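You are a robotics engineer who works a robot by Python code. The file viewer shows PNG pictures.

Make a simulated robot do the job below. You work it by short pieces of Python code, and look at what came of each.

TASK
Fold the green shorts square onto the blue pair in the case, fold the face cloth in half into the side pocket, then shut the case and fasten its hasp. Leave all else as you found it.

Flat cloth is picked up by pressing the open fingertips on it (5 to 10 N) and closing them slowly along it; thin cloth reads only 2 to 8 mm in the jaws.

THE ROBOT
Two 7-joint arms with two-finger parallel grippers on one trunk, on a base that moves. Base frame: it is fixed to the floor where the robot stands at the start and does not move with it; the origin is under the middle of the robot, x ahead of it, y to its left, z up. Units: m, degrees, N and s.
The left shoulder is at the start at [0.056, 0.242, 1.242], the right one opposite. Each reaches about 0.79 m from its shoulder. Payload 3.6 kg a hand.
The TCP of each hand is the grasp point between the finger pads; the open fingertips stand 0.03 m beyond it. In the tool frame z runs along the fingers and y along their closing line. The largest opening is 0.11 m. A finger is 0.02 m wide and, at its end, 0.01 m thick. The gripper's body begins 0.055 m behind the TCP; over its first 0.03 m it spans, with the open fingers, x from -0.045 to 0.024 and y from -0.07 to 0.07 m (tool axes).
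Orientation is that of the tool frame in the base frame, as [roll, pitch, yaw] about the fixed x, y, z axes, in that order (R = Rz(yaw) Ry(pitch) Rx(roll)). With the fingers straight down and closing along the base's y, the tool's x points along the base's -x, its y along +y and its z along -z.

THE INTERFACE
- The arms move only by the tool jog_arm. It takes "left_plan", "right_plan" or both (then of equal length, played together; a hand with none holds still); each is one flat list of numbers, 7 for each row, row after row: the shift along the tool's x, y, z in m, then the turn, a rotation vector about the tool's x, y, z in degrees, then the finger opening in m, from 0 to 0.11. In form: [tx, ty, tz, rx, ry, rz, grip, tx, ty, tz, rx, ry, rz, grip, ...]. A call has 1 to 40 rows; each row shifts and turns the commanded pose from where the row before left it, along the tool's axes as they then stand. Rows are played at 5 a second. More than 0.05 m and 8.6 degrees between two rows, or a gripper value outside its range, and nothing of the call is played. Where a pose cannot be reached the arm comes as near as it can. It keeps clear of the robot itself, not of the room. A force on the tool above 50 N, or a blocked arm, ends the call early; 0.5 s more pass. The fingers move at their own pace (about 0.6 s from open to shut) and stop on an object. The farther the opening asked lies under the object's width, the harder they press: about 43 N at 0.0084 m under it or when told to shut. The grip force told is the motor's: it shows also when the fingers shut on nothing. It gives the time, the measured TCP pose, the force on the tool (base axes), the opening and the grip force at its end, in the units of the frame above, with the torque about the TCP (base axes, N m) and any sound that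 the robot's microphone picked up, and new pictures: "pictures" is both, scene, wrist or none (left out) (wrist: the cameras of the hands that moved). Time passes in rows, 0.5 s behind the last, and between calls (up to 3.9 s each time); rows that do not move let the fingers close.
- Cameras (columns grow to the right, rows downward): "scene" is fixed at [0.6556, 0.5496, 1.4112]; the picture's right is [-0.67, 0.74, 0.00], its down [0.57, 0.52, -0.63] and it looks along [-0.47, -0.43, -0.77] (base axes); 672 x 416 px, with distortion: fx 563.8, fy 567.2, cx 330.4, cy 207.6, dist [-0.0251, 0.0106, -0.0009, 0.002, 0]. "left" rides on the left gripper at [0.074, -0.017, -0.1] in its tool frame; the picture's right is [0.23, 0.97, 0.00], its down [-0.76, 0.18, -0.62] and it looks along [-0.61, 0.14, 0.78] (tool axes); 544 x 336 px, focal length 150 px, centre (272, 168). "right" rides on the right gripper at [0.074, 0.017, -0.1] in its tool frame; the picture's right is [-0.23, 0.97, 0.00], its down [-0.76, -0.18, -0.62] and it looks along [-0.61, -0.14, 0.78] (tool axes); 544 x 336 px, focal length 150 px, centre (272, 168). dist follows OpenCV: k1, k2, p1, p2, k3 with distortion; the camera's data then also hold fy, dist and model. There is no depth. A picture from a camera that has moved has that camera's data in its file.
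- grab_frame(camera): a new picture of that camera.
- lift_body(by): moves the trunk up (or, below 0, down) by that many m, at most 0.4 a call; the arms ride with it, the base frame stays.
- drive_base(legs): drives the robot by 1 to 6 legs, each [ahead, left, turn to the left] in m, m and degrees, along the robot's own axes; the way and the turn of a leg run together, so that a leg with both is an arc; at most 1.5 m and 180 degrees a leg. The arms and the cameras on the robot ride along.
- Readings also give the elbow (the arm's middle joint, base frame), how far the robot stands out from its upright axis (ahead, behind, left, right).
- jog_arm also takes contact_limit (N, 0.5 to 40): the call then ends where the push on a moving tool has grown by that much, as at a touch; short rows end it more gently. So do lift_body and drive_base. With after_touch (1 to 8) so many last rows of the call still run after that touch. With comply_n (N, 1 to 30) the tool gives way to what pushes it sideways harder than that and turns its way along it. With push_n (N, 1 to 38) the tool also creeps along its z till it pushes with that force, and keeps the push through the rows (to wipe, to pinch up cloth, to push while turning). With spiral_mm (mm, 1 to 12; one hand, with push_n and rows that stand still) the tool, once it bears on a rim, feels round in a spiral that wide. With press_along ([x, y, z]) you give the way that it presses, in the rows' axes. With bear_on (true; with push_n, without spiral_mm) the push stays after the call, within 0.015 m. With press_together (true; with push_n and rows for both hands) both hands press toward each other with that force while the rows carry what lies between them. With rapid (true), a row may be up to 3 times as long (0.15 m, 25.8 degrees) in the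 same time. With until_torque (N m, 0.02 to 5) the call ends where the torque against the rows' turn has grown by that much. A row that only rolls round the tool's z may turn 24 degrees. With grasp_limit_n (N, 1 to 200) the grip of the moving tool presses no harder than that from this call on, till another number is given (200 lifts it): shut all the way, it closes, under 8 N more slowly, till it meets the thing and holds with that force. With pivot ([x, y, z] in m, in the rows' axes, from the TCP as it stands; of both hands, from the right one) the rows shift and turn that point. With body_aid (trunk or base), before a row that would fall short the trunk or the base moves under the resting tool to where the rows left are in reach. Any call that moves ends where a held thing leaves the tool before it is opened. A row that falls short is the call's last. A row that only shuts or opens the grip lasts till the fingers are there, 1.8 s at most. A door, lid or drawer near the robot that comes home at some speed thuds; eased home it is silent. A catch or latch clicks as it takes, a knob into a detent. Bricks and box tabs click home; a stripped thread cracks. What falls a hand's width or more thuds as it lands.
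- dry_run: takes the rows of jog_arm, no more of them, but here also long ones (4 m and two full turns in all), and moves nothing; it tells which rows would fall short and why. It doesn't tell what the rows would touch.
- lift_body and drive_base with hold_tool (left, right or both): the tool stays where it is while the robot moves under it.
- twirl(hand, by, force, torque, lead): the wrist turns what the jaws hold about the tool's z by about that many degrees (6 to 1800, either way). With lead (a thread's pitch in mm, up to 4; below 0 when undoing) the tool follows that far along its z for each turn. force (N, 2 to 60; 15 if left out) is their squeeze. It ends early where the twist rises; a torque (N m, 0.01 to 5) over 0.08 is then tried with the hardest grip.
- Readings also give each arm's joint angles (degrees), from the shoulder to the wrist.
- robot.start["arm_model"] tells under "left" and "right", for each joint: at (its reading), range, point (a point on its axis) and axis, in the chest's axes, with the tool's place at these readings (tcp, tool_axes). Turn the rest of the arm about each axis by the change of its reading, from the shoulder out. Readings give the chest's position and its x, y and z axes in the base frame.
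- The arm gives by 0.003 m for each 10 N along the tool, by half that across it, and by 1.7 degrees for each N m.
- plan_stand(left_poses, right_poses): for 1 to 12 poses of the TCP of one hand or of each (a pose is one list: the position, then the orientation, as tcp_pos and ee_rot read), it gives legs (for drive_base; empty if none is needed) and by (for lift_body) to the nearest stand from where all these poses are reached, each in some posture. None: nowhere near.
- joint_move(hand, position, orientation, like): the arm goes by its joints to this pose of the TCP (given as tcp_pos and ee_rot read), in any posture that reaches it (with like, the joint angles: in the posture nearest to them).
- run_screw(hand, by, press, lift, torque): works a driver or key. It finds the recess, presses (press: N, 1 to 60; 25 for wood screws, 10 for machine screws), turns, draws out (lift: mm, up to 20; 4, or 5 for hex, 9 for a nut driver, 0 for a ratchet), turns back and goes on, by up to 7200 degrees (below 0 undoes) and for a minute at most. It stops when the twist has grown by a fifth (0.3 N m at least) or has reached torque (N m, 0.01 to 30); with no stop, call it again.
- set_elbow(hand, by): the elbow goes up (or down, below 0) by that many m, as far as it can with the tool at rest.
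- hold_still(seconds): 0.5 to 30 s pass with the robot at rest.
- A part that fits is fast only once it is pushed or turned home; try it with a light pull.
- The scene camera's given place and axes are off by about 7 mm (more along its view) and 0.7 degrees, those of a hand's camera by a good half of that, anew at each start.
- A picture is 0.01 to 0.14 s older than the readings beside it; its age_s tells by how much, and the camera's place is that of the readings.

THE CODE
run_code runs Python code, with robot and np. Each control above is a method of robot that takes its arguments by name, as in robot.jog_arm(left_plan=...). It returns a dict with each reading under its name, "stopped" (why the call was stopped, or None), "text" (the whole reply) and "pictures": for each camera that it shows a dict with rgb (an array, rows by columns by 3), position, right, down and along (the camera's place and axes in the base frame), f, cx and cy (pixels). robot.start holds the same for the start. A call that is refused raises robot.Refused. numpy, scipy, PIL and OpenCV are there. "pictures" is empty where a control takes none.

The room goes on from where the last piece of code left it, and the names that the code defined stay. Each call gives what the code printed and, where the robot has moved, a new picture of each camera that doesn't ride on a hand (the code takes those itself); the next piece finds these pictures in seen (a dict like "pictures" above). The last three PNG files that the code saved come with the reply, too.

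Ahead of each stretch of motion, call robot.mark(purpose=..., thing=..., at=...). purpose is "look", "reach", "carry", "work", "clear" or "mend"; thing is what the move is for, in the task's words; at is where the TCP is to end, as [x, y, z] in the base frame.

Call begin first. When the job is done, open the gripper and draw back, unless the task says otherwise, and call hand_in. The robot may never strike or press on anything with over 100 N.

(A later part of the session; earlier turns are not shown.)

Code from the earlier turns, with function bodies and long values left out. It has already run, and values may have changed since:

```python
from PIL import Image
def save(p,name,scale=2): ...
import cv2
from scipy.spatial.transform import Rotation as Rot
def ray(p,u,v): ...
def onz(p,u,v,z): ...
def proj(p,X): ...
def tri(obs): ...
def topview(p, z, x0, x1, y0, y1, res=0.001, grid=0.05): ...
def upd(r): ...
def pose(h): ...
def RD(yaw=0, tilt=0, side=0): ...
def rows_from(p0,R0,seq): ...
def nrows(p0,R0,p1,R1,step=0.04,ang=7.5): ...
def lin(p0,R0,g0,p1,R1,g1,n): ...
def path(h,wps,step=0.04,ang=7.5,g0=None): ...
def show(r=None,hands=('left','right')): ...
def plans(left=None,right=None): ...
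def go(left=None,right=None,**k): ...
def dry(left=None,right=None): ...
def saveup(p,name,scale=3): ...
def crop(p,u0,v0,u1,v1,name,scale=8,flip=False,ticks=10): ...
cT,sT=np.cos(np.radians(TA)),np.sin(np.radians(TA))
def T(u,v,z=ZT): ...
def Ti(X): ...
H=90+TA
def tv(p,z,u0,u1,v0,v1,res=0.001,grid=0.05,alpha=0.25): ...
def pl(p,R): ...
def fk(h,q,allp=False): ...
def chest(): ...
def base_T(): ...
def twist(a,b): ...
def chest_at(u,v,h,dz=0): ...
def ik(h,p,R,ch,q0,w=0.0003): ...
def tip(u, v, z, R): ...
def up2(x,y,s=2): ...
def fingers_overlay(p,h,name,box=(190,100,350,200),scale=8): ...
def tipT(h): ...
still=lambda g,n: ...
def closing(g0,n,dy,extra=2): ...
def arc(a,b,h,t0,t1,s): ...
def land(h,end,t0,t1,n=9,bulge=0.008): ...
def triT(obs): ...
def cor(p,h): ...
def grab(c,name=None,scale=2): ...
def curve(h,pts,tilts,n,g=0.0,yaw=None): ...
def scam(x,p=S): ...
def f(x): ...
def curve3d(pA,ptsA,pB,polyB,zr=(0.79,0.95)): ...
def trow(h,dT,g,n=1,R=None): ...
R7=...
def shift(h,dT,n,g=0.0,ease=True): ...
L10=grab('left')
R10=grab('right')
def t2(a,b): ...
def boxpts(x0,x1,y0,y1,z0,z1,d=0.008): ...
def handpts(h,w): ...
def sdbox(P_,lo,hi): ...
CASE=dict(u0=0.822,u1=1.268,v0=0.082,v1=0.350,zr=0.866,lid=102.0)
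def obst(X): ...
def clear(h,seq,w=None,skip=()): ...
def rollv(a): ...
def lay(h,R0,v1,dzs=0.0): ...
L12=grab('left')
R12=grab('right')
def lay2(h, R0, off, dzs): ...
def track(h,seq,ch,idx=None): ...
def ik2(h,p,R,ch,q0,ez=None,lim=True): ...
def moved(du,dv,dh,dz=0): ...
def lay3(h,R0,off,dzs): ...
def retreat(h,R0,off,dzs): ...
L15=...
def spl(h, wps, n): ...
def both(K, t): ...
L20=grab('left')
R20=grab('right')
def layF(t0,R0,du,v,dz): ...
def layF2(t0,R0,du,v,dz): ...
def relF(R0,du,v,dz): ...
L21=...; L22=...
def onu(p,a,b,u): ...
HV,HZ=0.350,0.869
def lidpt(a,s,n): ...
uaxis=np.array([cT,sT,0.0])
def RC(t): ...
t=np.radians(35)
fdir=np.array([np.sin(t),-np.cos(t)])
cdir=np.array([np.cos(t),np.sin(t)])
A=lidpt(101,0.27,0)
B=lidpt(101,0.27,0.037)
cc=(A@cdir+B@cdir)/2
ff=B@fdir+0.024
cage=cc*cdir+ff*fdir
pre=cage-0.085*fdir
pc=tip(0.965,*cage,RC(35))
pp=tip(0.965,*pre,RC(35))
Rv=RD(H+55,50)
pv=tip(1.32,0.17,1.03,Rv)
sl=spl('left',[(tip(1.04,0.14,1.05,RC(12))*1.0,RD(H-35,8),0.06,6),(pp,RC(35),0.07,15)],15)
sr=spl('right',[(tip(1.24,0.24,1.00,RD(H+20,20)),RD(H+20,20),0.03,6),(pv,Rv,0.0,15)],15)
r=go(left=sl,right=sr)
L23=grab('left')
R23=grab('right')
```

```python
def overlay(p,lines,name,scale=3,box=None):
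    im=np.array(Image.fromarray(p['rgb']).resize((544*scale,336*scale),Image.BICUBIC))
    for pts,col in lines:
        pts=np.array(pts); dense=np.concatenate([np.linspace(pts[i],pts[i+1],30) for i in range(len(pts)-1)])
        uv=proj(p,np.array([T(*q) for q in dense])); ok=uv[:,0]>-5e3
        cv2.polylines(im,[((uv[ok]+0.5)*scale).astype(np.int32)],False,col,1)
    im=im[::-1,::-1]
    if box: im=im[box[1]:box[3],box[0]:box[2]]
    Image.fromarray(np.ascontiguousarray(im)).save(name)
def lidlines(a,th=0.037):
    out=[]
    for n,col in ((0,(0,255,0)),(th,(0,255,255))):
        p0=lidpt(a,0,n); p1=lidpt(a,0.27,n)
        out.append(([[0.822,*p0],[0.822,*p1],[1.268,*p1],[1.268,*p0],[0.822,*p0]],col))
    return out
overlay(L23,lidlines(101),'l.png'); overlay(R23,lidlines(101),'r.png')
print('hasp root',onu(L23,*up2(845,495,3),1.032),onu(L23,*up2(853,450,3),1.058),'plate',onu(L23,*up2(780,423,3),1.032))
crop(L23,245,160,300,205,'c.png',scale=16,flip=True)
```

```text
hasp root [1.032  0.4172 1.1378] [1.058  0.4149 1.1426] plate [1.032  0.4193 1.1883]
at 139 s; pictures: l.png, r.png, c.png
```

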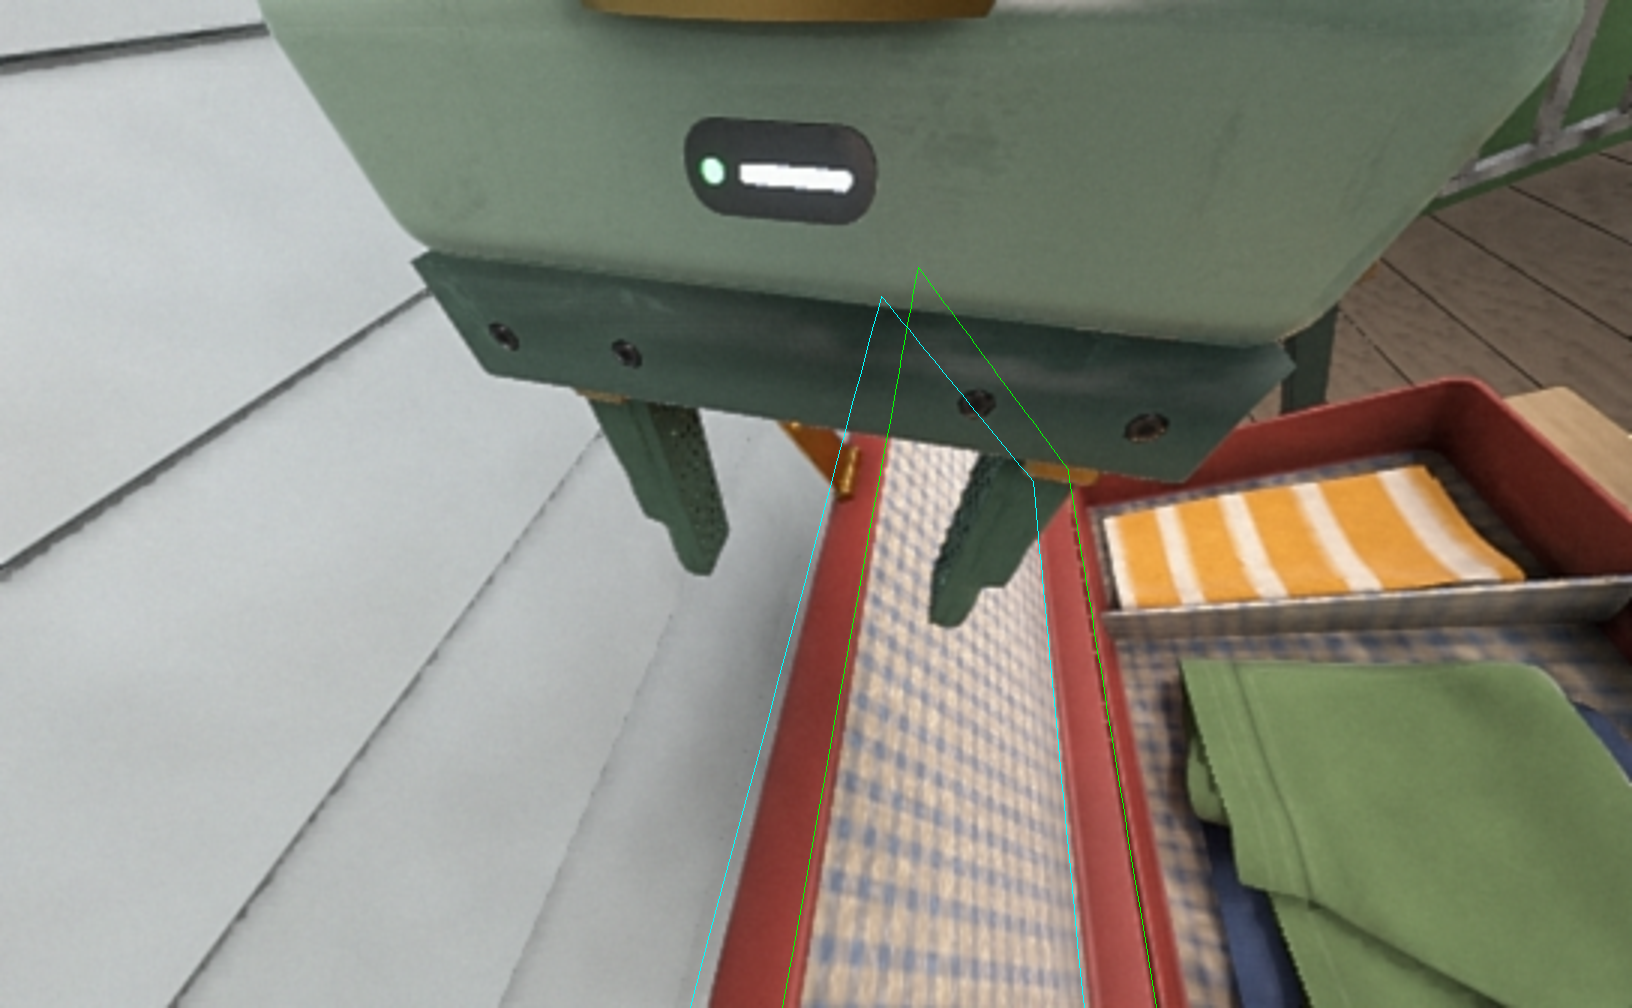

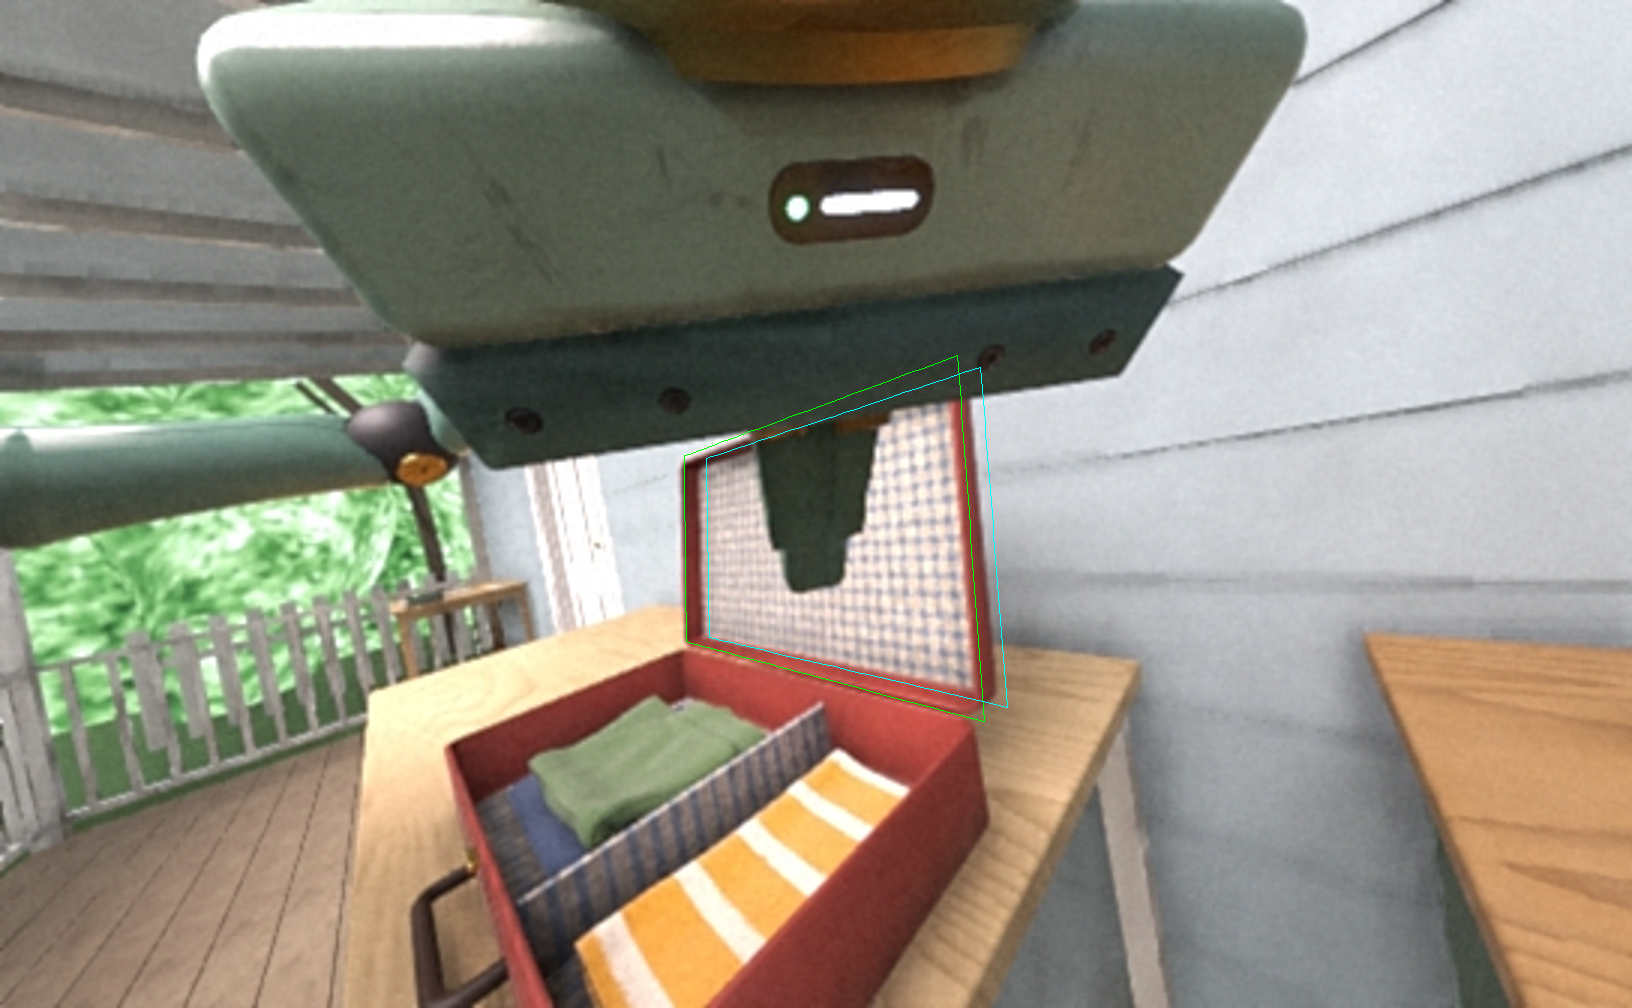

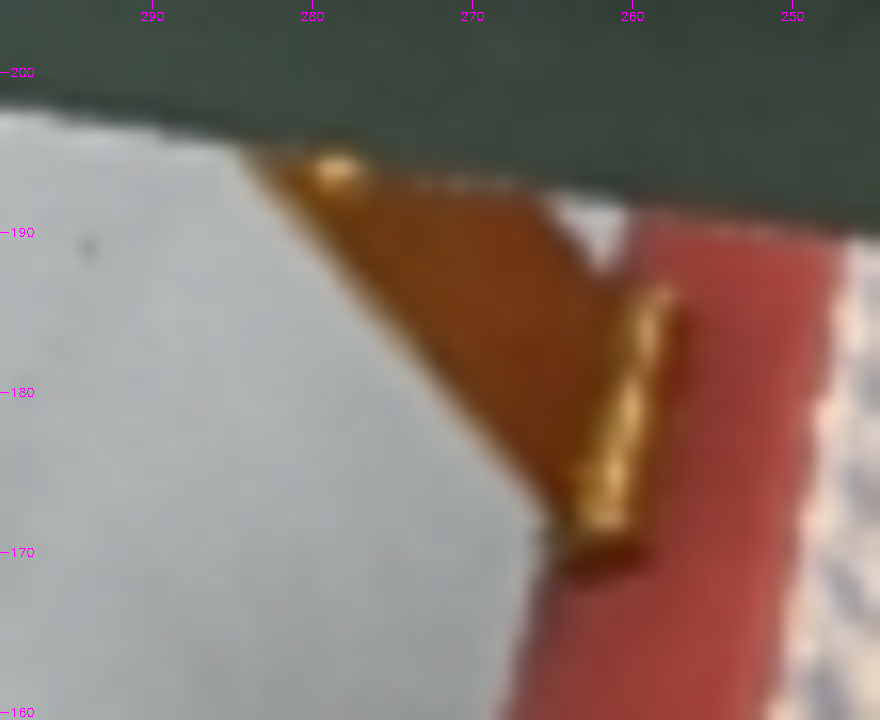

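```python
A=lidpt(101,0.27,-0.002); B=lidpt(101,0.27,0.029)
cc=(A@cdir+B@cdir)/2; ff=B@fdir+0.026
cage=cc*cdir+ff*fdir; pc=tip(0.965,*cage,RC(35)); print(cage)
sl=path('left',[(pc,RC(35),0.05,5)])
robot.mark(purpose='reach',thing='the lid of the case',at=[float(x) for x in pc])
r=go(left=sl); show(r,('left',)); print(tipT('left'))
L24=grab('left'); overlay(L24,lidlines(101,0.03),'l.png')
```

```text
[0.4361 1.101 ]
stopped: None
left [1.1721, 0.5549, 1.1258] [144.9, 0.3, -172.3] F [0.0, -0.6, 0.3] w 0.05 0.4 elb [1.0618, 0.2171, 1.155] q [95.4, 5.6, -51.5, 58.0, 77.2, -110.8, -18.0]
t 139.9 base [1.3749, -0.1286, 99.8] chest [1.3647, -0.0677, 1.1635] out [0.76, 0.33, 0.33, 0.6]
[0.9662 0.4371 1.1013]
at 140 s; pictures: scene, l.png
```

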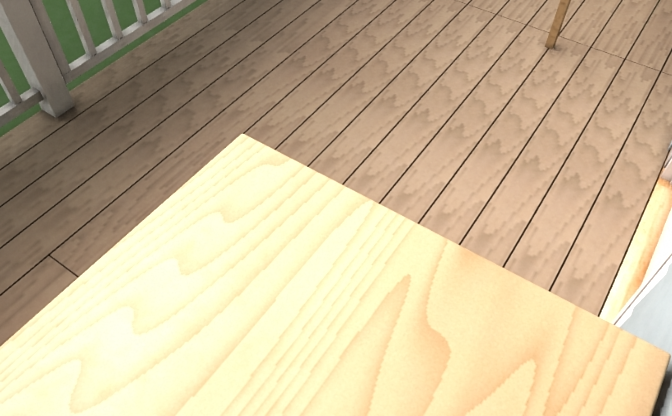

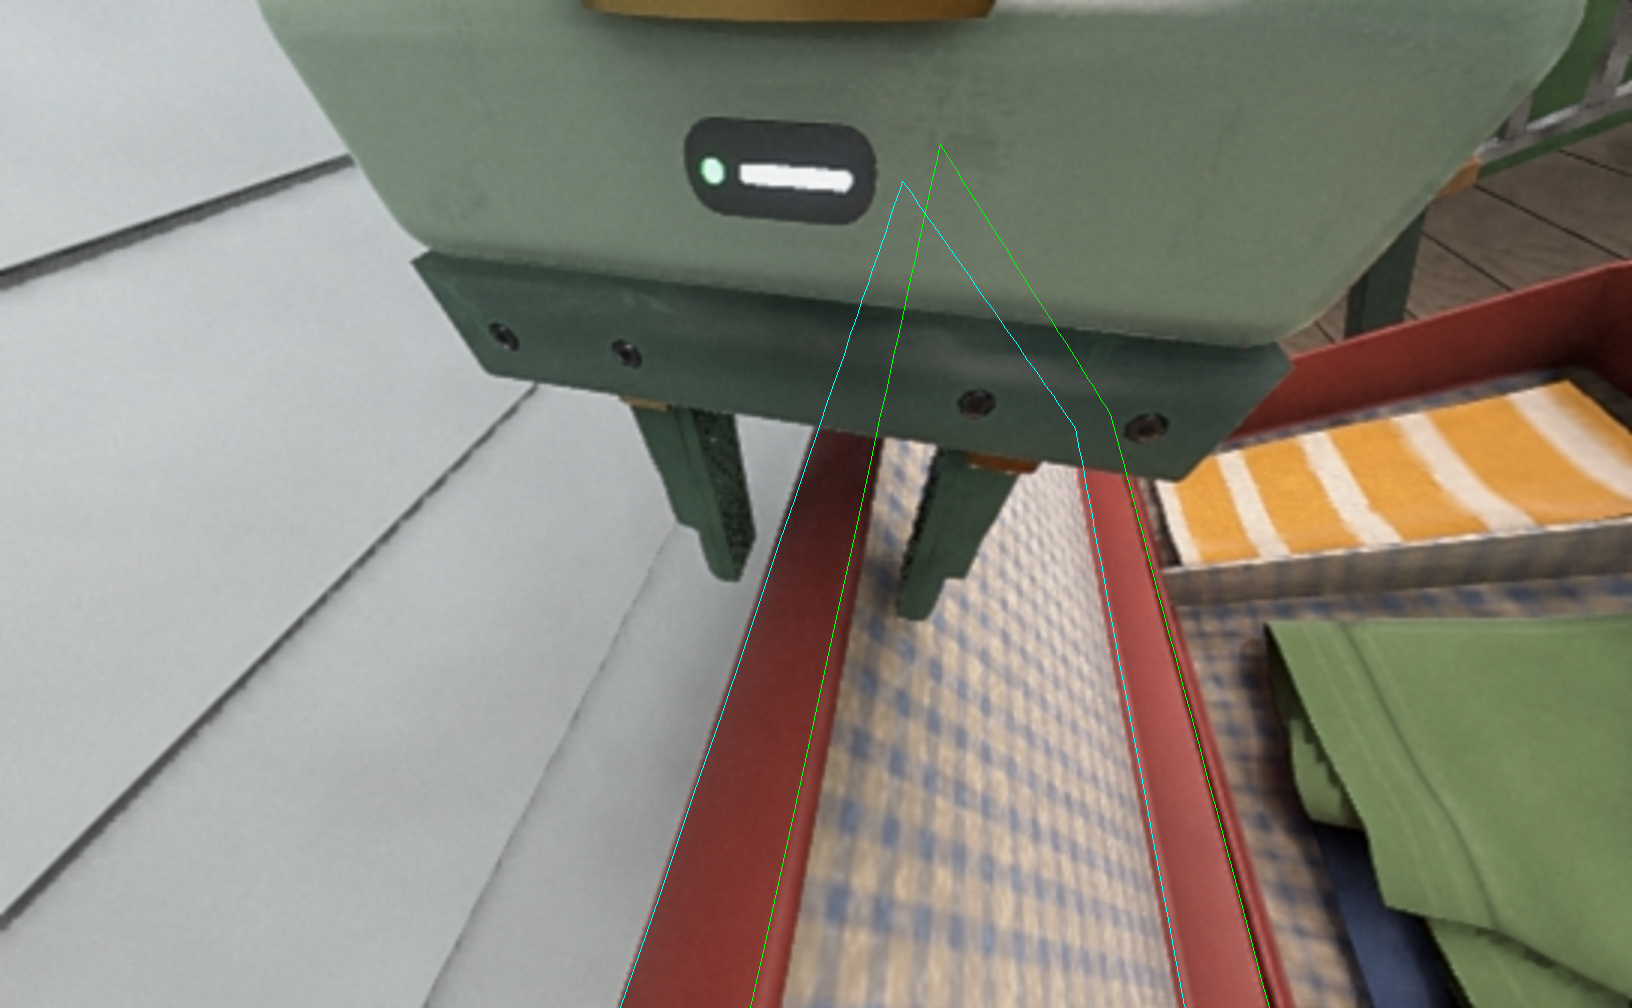

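```python
robot.mark(purpose='work',thing='the lid of the case',at=[float(x) for x in pc+T(0,-0.14,0)-T(0,0,0)])
r=upd(robot.drive_base(legs=[[-0.14,0.005,0]],contact_limit=10)); print(r['text']); print(tipT('left'),base_T())
L24=grab('left'); R24=grab('right'); overlay(L24,lidlines(72,0.03),'l.png'); overlay(R24,lidlines(72,0.03),'r.png')
```

```text
t: 143.0
left_tcp_pos: [1.1789, 0.5104, 1.1281]
left_ee_rot: [144.2, 0.2, -172.3]
left_wrist_force: [0.0, 0.0, 0.2]
left_moment: [-0.04, -0.01, 0.0]
left_gripper_width: 0.05
left_gripper_force: 0.1
left_joint angles: [95.2, 6.0, -51.6, 59.0, 76.7, -110.7, -17.7]
left_elbow: [1.0669, 0.173, 1.1539]
right_tcp_pos: [1.5826, 0.2987, 1.0492]
right_ee_rot: [179.6, 50.0, -28.0]
right_wrist_force: [-0.1, -0.7, 0.4]
right_moment: [0.05, -0.02, -0.08]
right_gripper_width: 0.0
right_gripper_force: 34.0
right_joint angles: [15.8, 65.3, 10.6, 131.0, 117.0, -82.7, 10.1]
right_elbow: [1.881, 0.037, 1.039]
trunk travel left (down, up): [-0.277, 0.486]
robot x, y, heading: [1.3836, -0.1751, 100.0]
stands out: [0.76, 0.3, 0.33, 0.6]
chest position: [1.3714, -0.1122, 1.1634]
chest axes: [[-0.1672, 0.9712, -0.1695], [-0.9855, -0.1696, 0.0001], [-0.0286, 0.1671, 0.9855]]
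stopped in leg 1: the force on the tool changed by as much as was asked; the commanded pose now lies on the row's line, as far along as the tool got
[0.967  0.3924 1.1038] [ 1.0792 -0.3317 92.4   ]
at 143 s; pictures: scene, l.png, r.png
```

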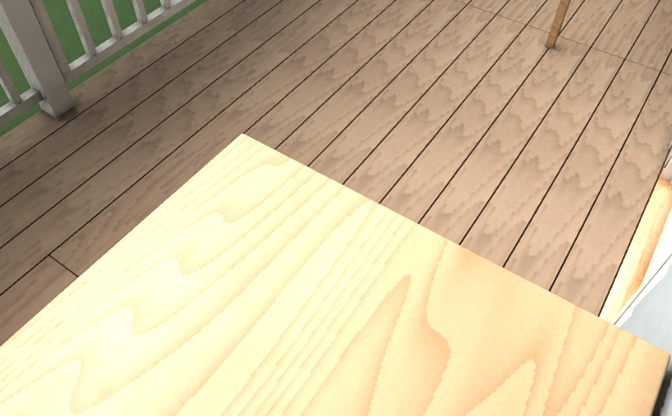

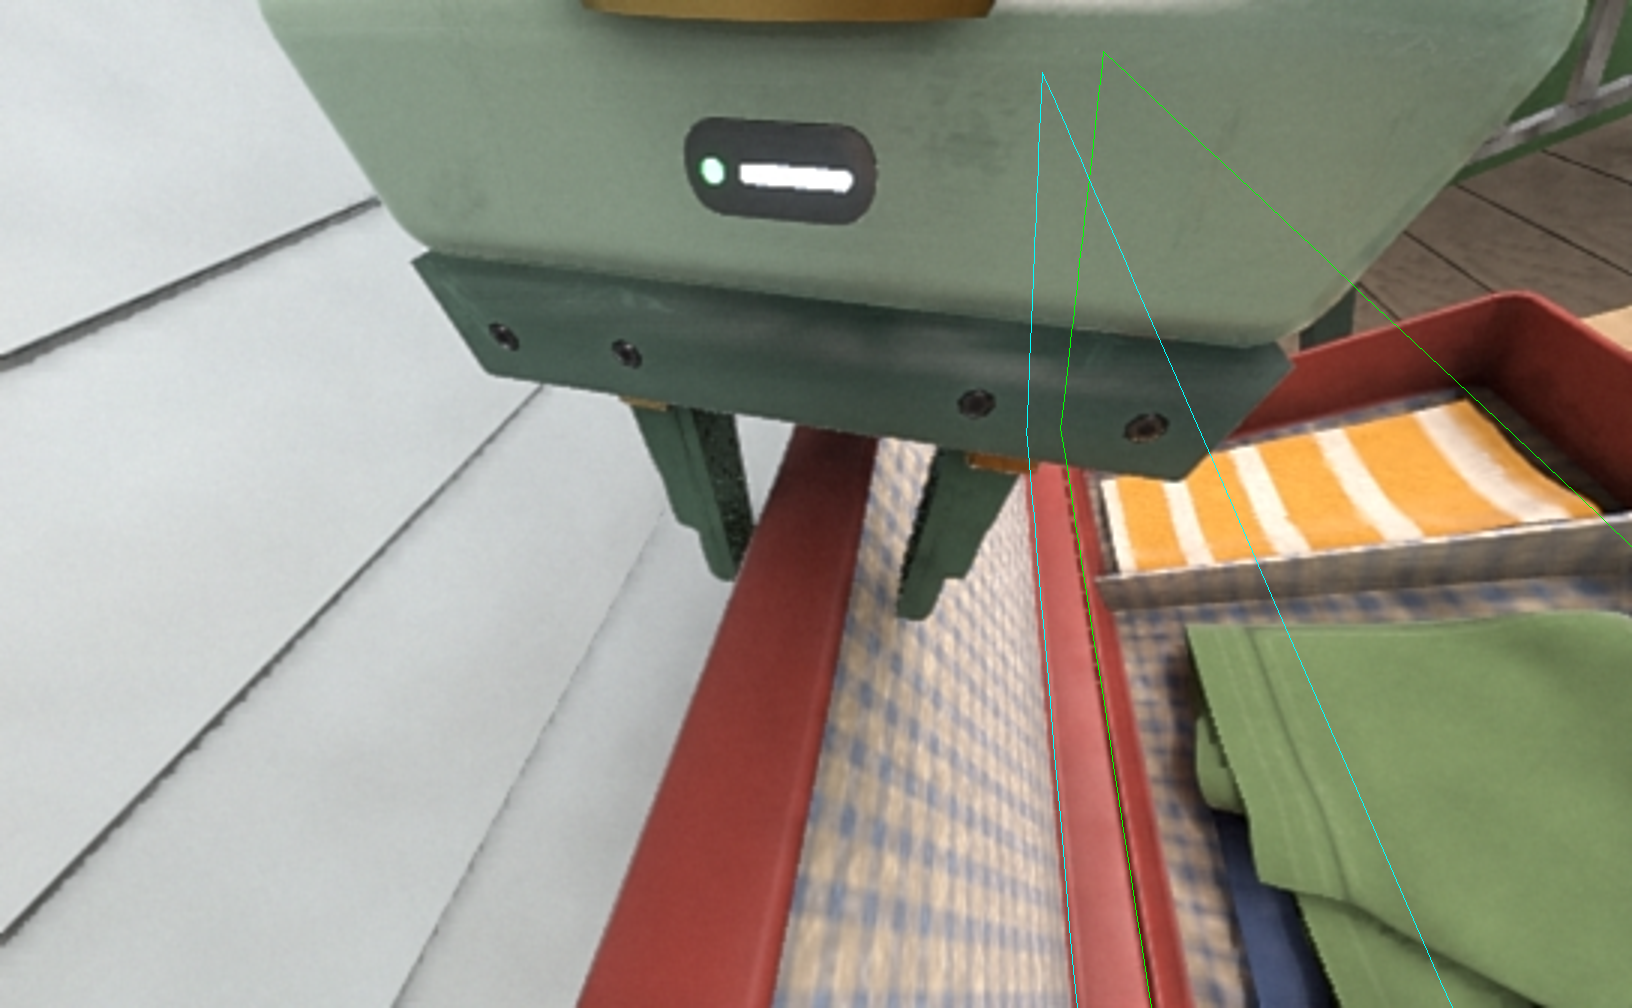

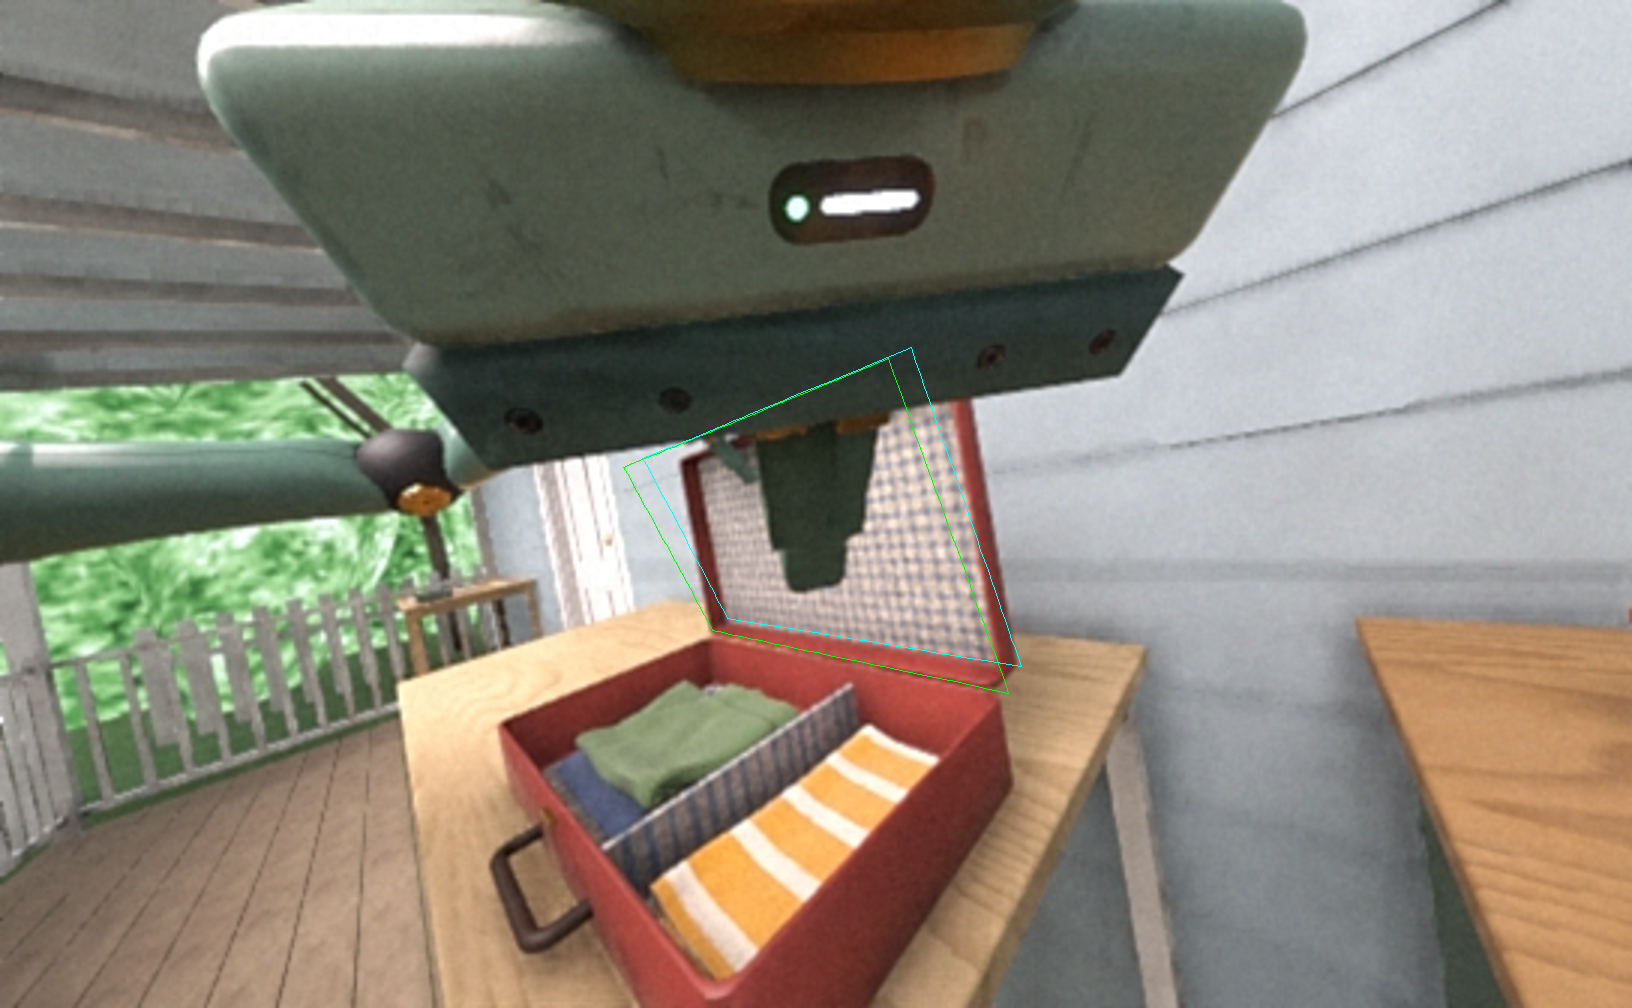

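```python
def cagepose(a,t,d,u,w=0.05,co=0.0):
    tt=np.radians(t); f=np.array([np.sin(tt),-np.cos(tt)]); c=np.array([np.cos(tt),np.sin(tt)])
    q=lidpt(a,0.27,0.0125)+d*f+co*c
    return (tip(u,*q,RC(t)),RC(t),w)
print(Ti(cagepose(92.5,35.8,0.040,0.967)[0]),Ti(pose('left')[0]))
aa=np.linspace(92.5,56,11)[1:]
s1=[cagepose(a,np.interp(a,[56,75,92.5],[40,33,35.8]),np.interp(a,[56,80,92.5],[0.021,0.028,0.040]),0.967) for a in aa]
s2=[cagepose(a,np.interp(a,[0,30,56],[62,58,40]),0.02,np.interp(a,[40,56],[1.045,0.967])) for a in np.linspace(56,8,13)[1:]]
dry(left=s1+s2+[(tip(1.045,0.06,0.895,RC(62)),RC(62),0.05)])
robot.mark(purpose='work',thing='the lid of the case',at=[float(x) for x in s1[-1][0]])
r=go(left=s1); print(r['text'][:700]); print(tipT('left'))
L24=grab('left'); R24=grab('right'); overlay(L24,lidlines(56,0.03),'l.png'); overlay(R24,lidlines(56,0.03),'r.png')
```

```text
[0.967  0.3801 1.1301] [0.967  0.3748 1.1281]
left hand would fall short: row 20, 21, 22, 23 (row 20: the arm would meet the robot's body; short by 0.01 m and 0.0 degrees; the last pose is in reach with the trunk moved by 0.1 m; with body_aid the robot looks for a place from which the rows are in reach)
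t: 145.9
left_tcp_pos: [1.2012, 0.3402, 1.1063]
left_ee_rot: [140.0, -0.1, -172.4]
left_wrist_force: [-0.1, -0.3, -0.5]
left_moment: [-0.04, 0.0, 0.0]
left_gripper_width: 0.05
left_gripper_force: 0.2
left_joint angles: [89.5, 24.9, -60.3, 114.3, 101.4, -137.0, 30.3]
left_elbow: [0.973, 0.1352, 1.1211]
right_tcp_pos: [1.5825, 0.2988, 1.0492]
right_ee_rot: [179.7, 50.0, -28.0]
right_wrist_force: [-0.3, -0.8, 0.5]
right_moment: [0.06, -0.04, -0.09]
right_gripper_width: 0.0
right_gripper_force: 33.6
right_joint angles: [15.9, 65.4, 10.7, 131.1, 117.1, -82.7, 10.2]
right_elbow: [1.8809, 0.0378, 1.0381]
left joints allow a turn about the tool's z of: [210.0, -140.0]
trunk travel left (down, up): [
[0.9665 0.2224 1.0833]
at 146 s; pictures: scene, l.png, r.png
```

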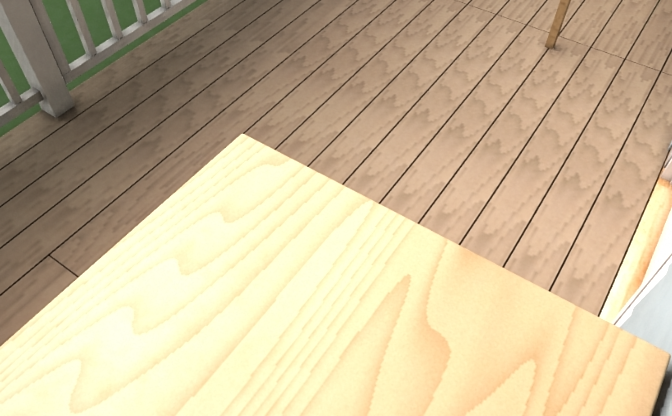

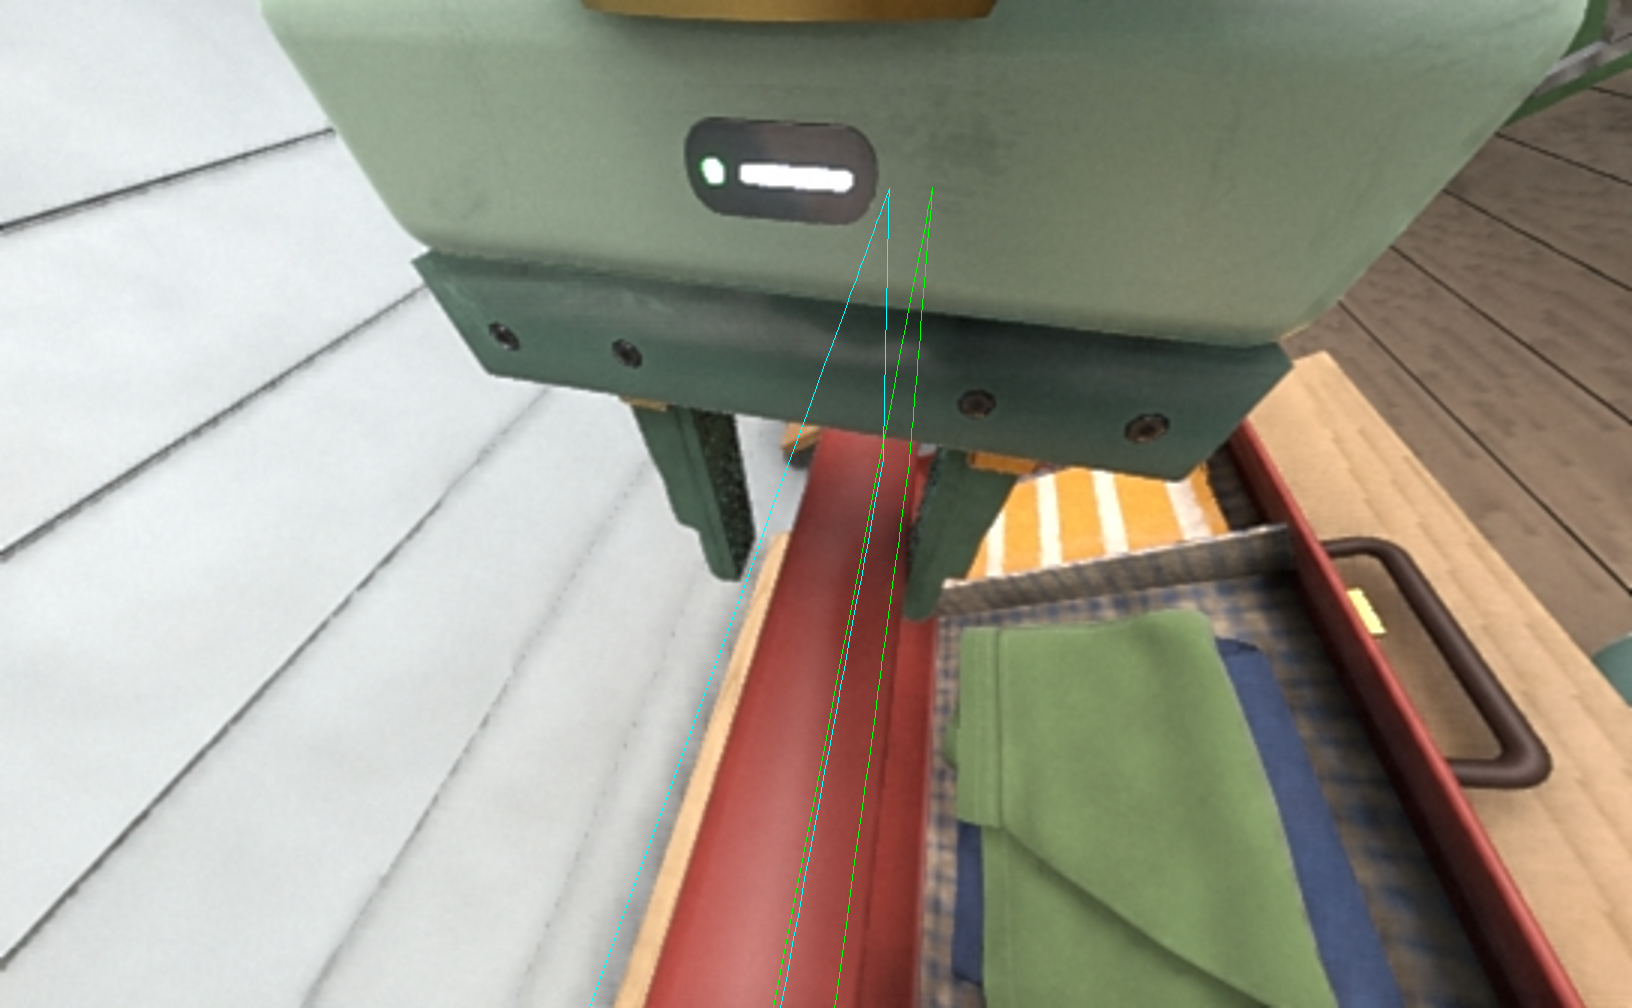

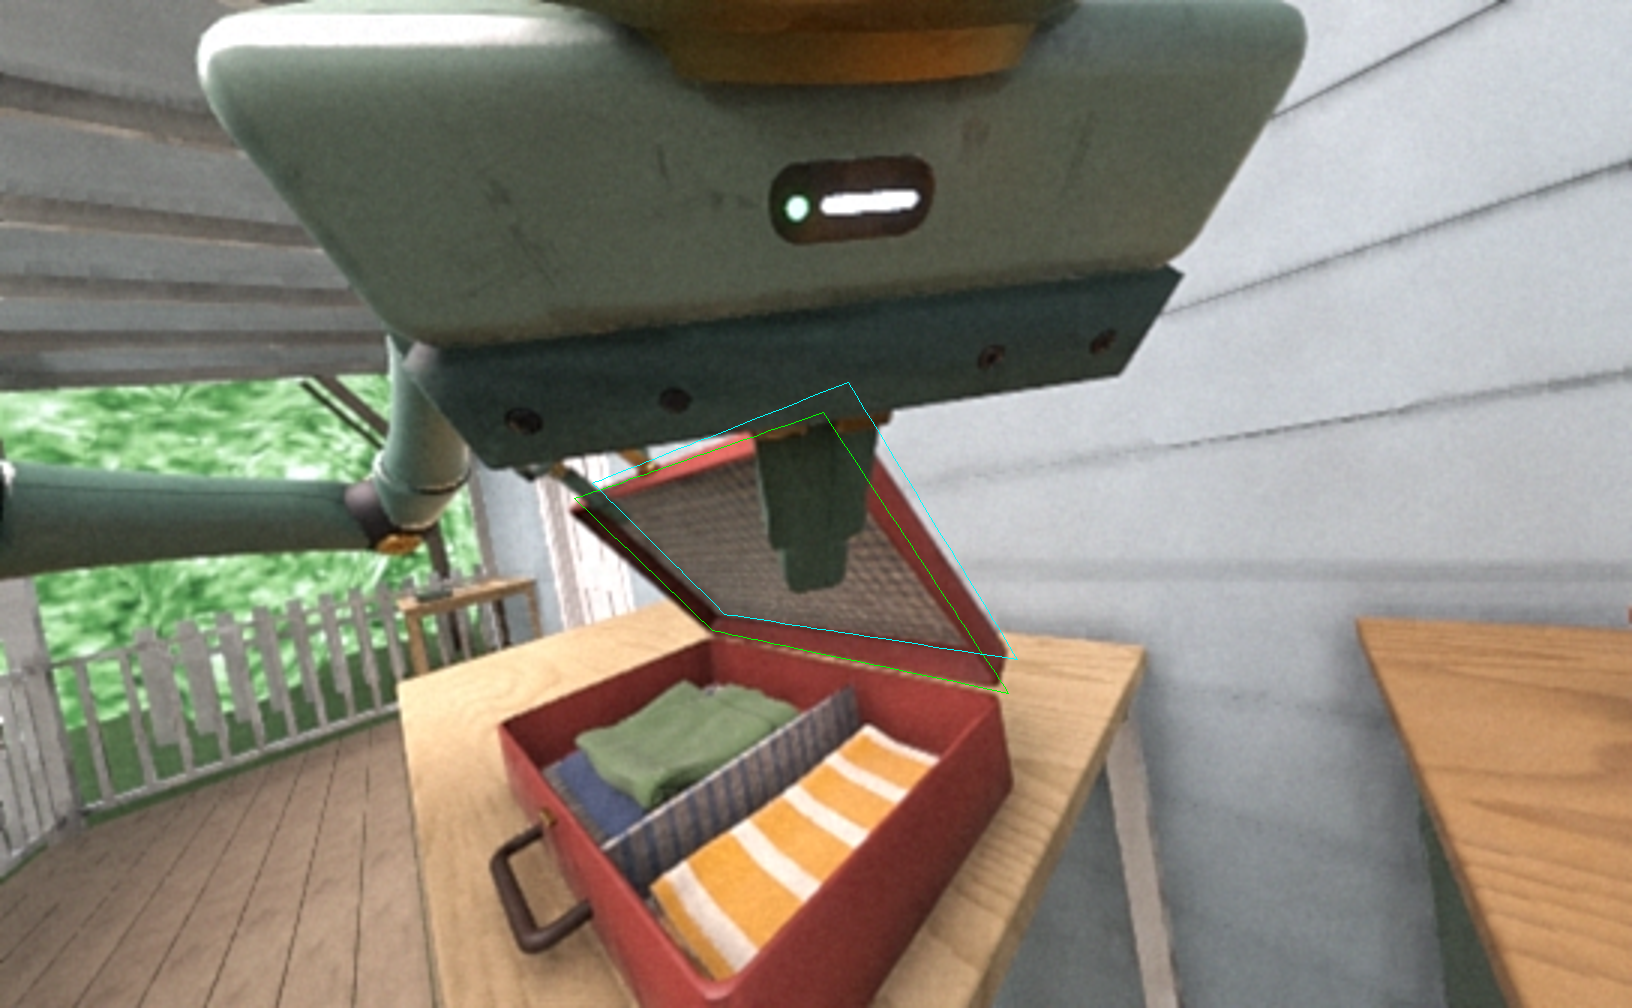

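```python
robot.mark(purpose='work',thing='the lid of the case',at=[float(x) for x in pose('left')[0]])
r=upd(robot.drive_base(legs=[[-0.10,0.0,0]],hold_tool='left')); show(r); print(tipT('left'),base_T())
L25=grab('left'); R25=grab('right'); overlay(L25,lidlines(54,0.03),'l.png')
crop(R25,260,130,400,230,'r.png',scale=9,flip=True)
s2=[cagepose(a,np.interp(a,[0,30,44,56],[62,58,48,40]),0.019,np.interp(a,[36,56],[1.045,0.967])) for a in np.linspace(56,8,13)[1:]]
dry(left=s2+[(tip(1.045,0.06,0.895,RC(62)),RC(62),0.05)])
```

```text
stopped: None
left [1.2002, 0.3412, 1.1068] [139.9, 0.0, -172.4] F [-0.1, -0.2, -0.2] w 0.05 0.0 elb [1.028, 0.0539, 1.108] q [86.8, 16.9, -53.7, 90.1, 82.1, -122.2, 2.2]
right [1.5994, 0.2011, 1.049] [179.6, 50.0, -28.1] F [-0.2, -0.5, 0.4] w 0.0 33.4 elb [1.898, -0.06, 1.0379] q [15.8, 65.4, 10.7, 131.1, 117.1, -82.7, 10.2]
t 148.7 base [1.4002, -0.2649, 99.8] chest [1.3881, -0.2096, 1.1625] out [0.68, 0.32, 0.38, 0.6]
[0.9657 0.2236 1.0839] [ 1.0838 -0.423  92.2   ]
every row is in reach
at 149 s; pictures: scene, l.png, r.png
```

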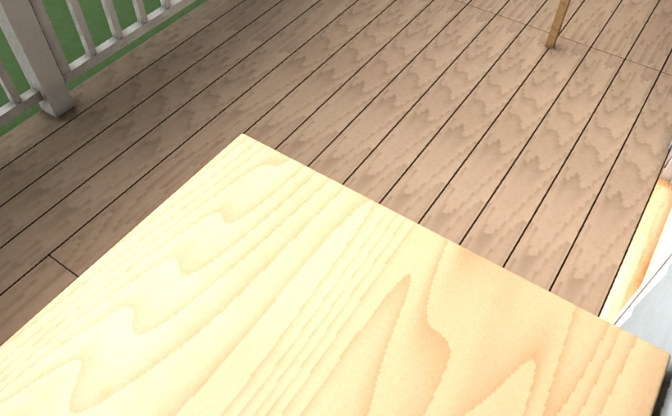

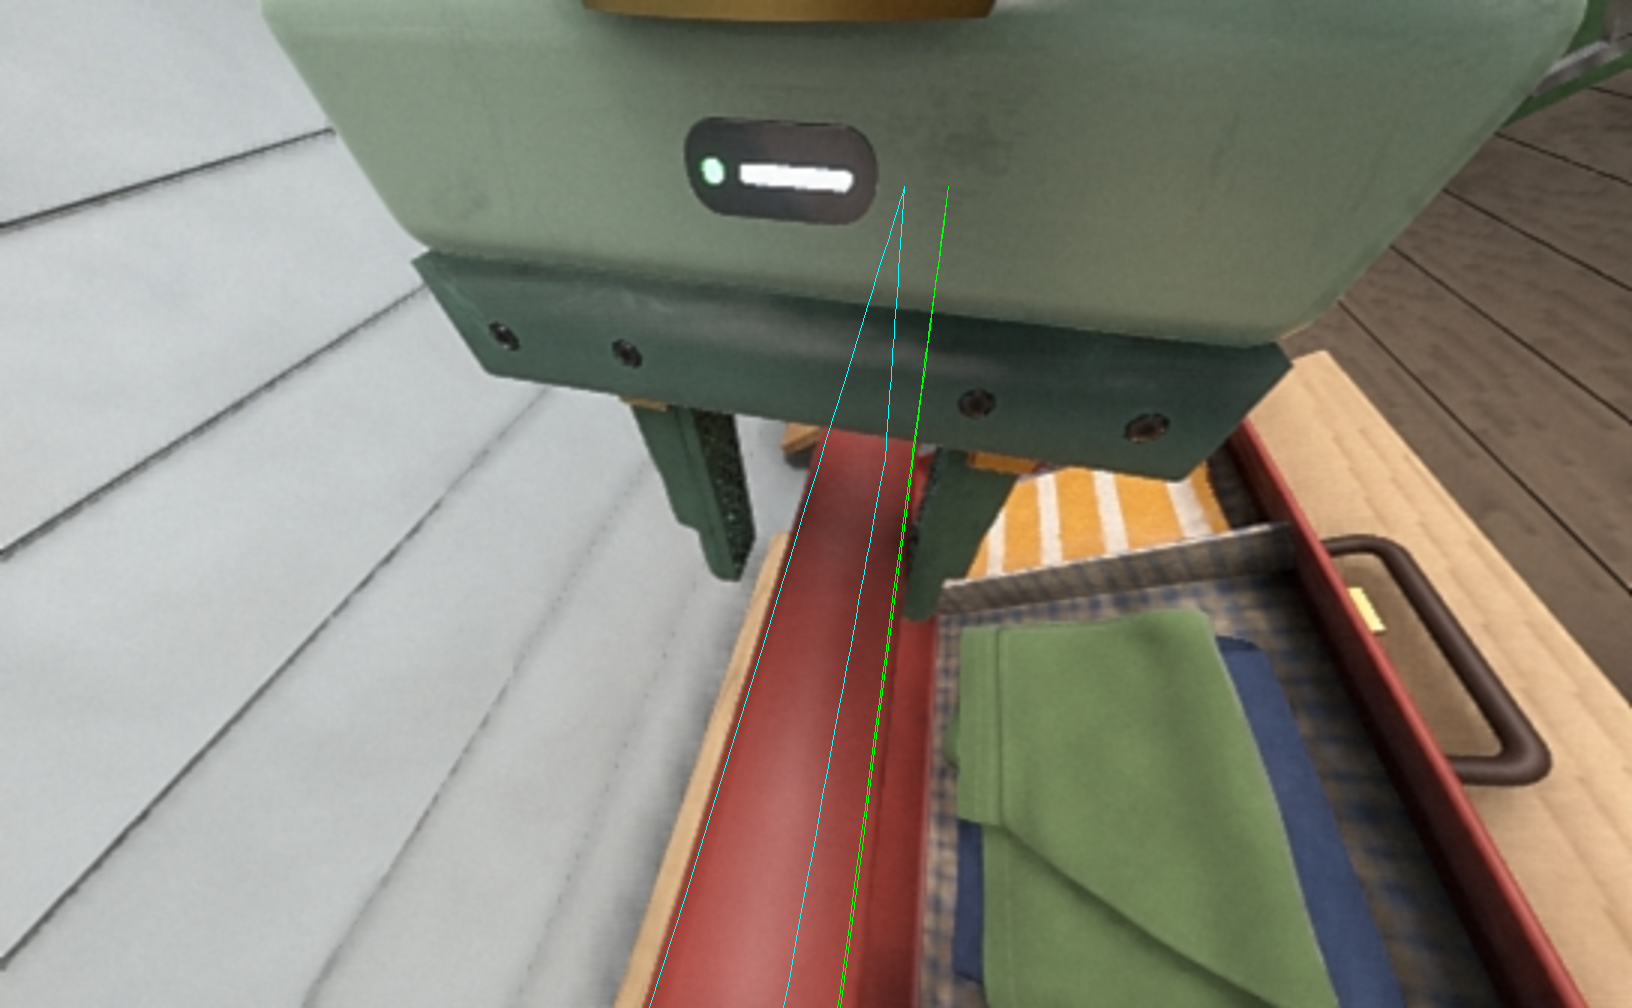

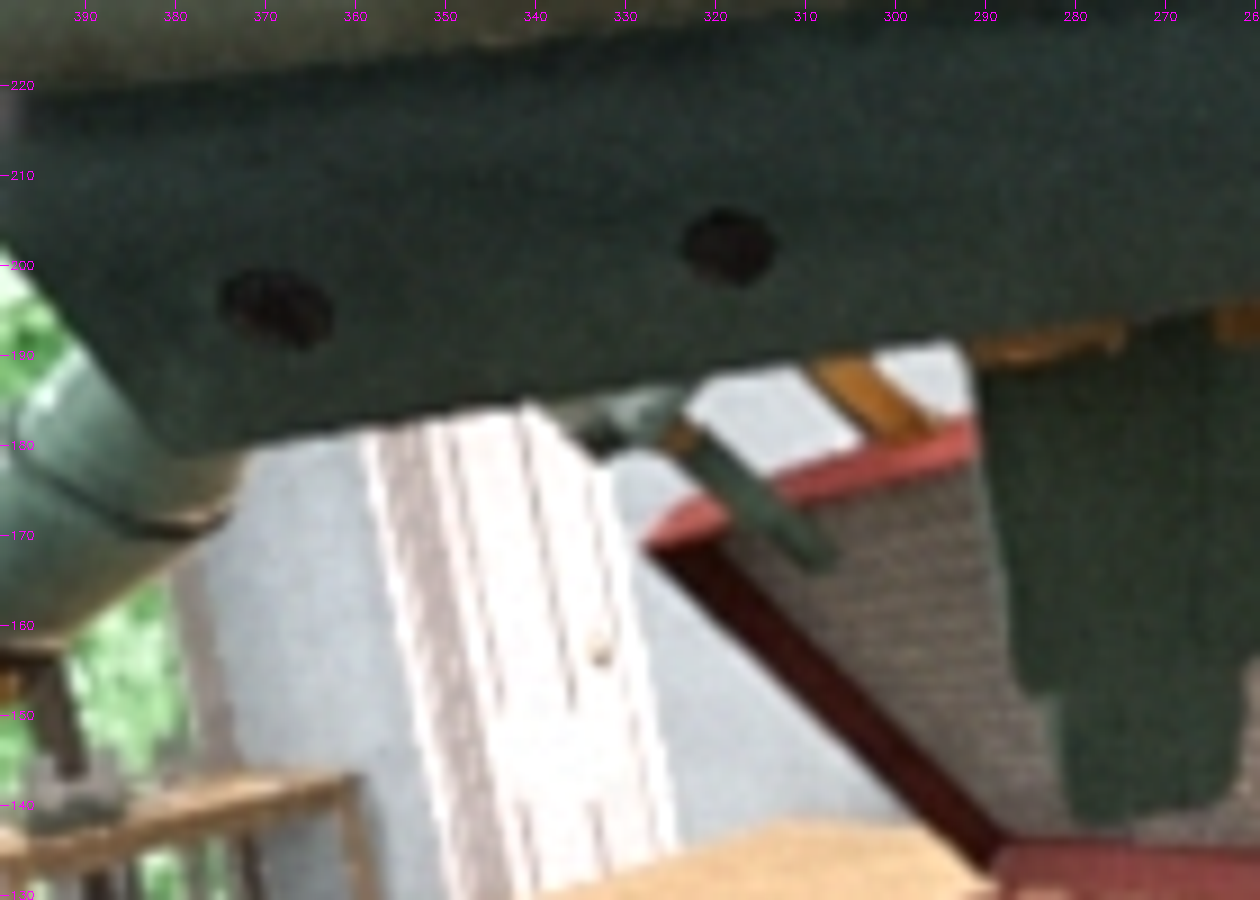

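```python
def line_u(obs):
    # a line along u from pixels in several pictures -> (v,z)
    A=[];b=[]
    for p,x,y in obs:
        o,d=ray(p,x,y); O=Ti(o); D=Ti(o+d)-O; n=np.array([-D[2],D[1]]); n/=np.linalg.norm(n); A.append(n); b.append(n@O[1:])
    s=np.linalg.lstsq(np.array(A),np.array(b),rcond=None)[0]; return s,(np.array(A)@s-b).round(4)
def tolid(q,a):
    a=np.radians(a); d=np.array(q)-[HV,HZ]; return np.array([-d[0]*np.cos(a)+d[1]*np.sin(a),d[0]*np.sin(a)+d[1]*np.cos(a)])
Aq=line_u([(L25,*up2(838,1000,3)),(L25,*up2(885,700,3)),(R25,300,176.3),(R25,326,168.5)]); print('A',Aq,tolid(Aq[0],53.6))
for px in [(298.5,181),(306,189.5)]:
    q=onu(R25,*px,1.045); print('hasp',q,tolid(q[1:],53.6))
print('left corner',onu(R25,327,169,0.822),'finger tip',onu(R25,307.5,167,0.975))
tt=np.radians(40); print('depth',(tipT('left')[1:]-Aq[0])@np.array([np.sin(tt),-np.cos(tt)]))
```

```text
A (array([0.1983, 1.0774]), array([-0.0008,  0.0008, -0.0026,  0.0026])) [0.2578 0.0016]
hasp [1.045  0.1952 1.0928] [0.272  0.0082]
hasp [1.045  0.1742 1.1209] [0.3071 0.008 ]
left corner [0.822  0.1959 1.0777] finger tip [0.975  0.1957 1.0548]
depth 0.011324642029019259
at 149 s; pictures: none, as the robot has not moved
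```

```python
s2=[cagepose(a,np.interp(a,[18,36,44,56],[60,54,48,40]),0.0195,np.interp(a,[34,56],[1.044,0.966])) for a in np.linspace(56,18,11)[1:]]
dry(left=s2)
robot.mark(purpose='work',thing='the lid of the case',at=[float(x) for x in s2[-1][0]])
r=go(left=s2); show(r,('left',)); print(tipT('left'),[l for l in r['text'].split('\n') if 'sound' in l or 'hear' in l])
L25=grab('left'); R25=grab('right'); overlay(L25,lidlines(16,0.03),'l.png')
crop(R25,260,90,400,200,'r.png',scale=9,flip=True)
```

```text
every row is in reach
stopped: None
left [1.2935, 0.2365, 0.9692] [119.7, 0.0, -172.4] F [-0.2, 0.7, -1.4] w 0.05 0.1 elb [1.0379, 0.016, 1.001] q [67.6, 17.1, -77.7, 117.8, 43.8, -122.4, 29.7]
t 151.0 base [1.4003, -0.2647, 99.8] chest [1.3882, -0.2093, 1.1625] out [0.56, 0.32, 0.37, 0.6]
[1.0443 0.1142 0.9543] []
at 151 s; pictures: scene, l.png, r.png
```

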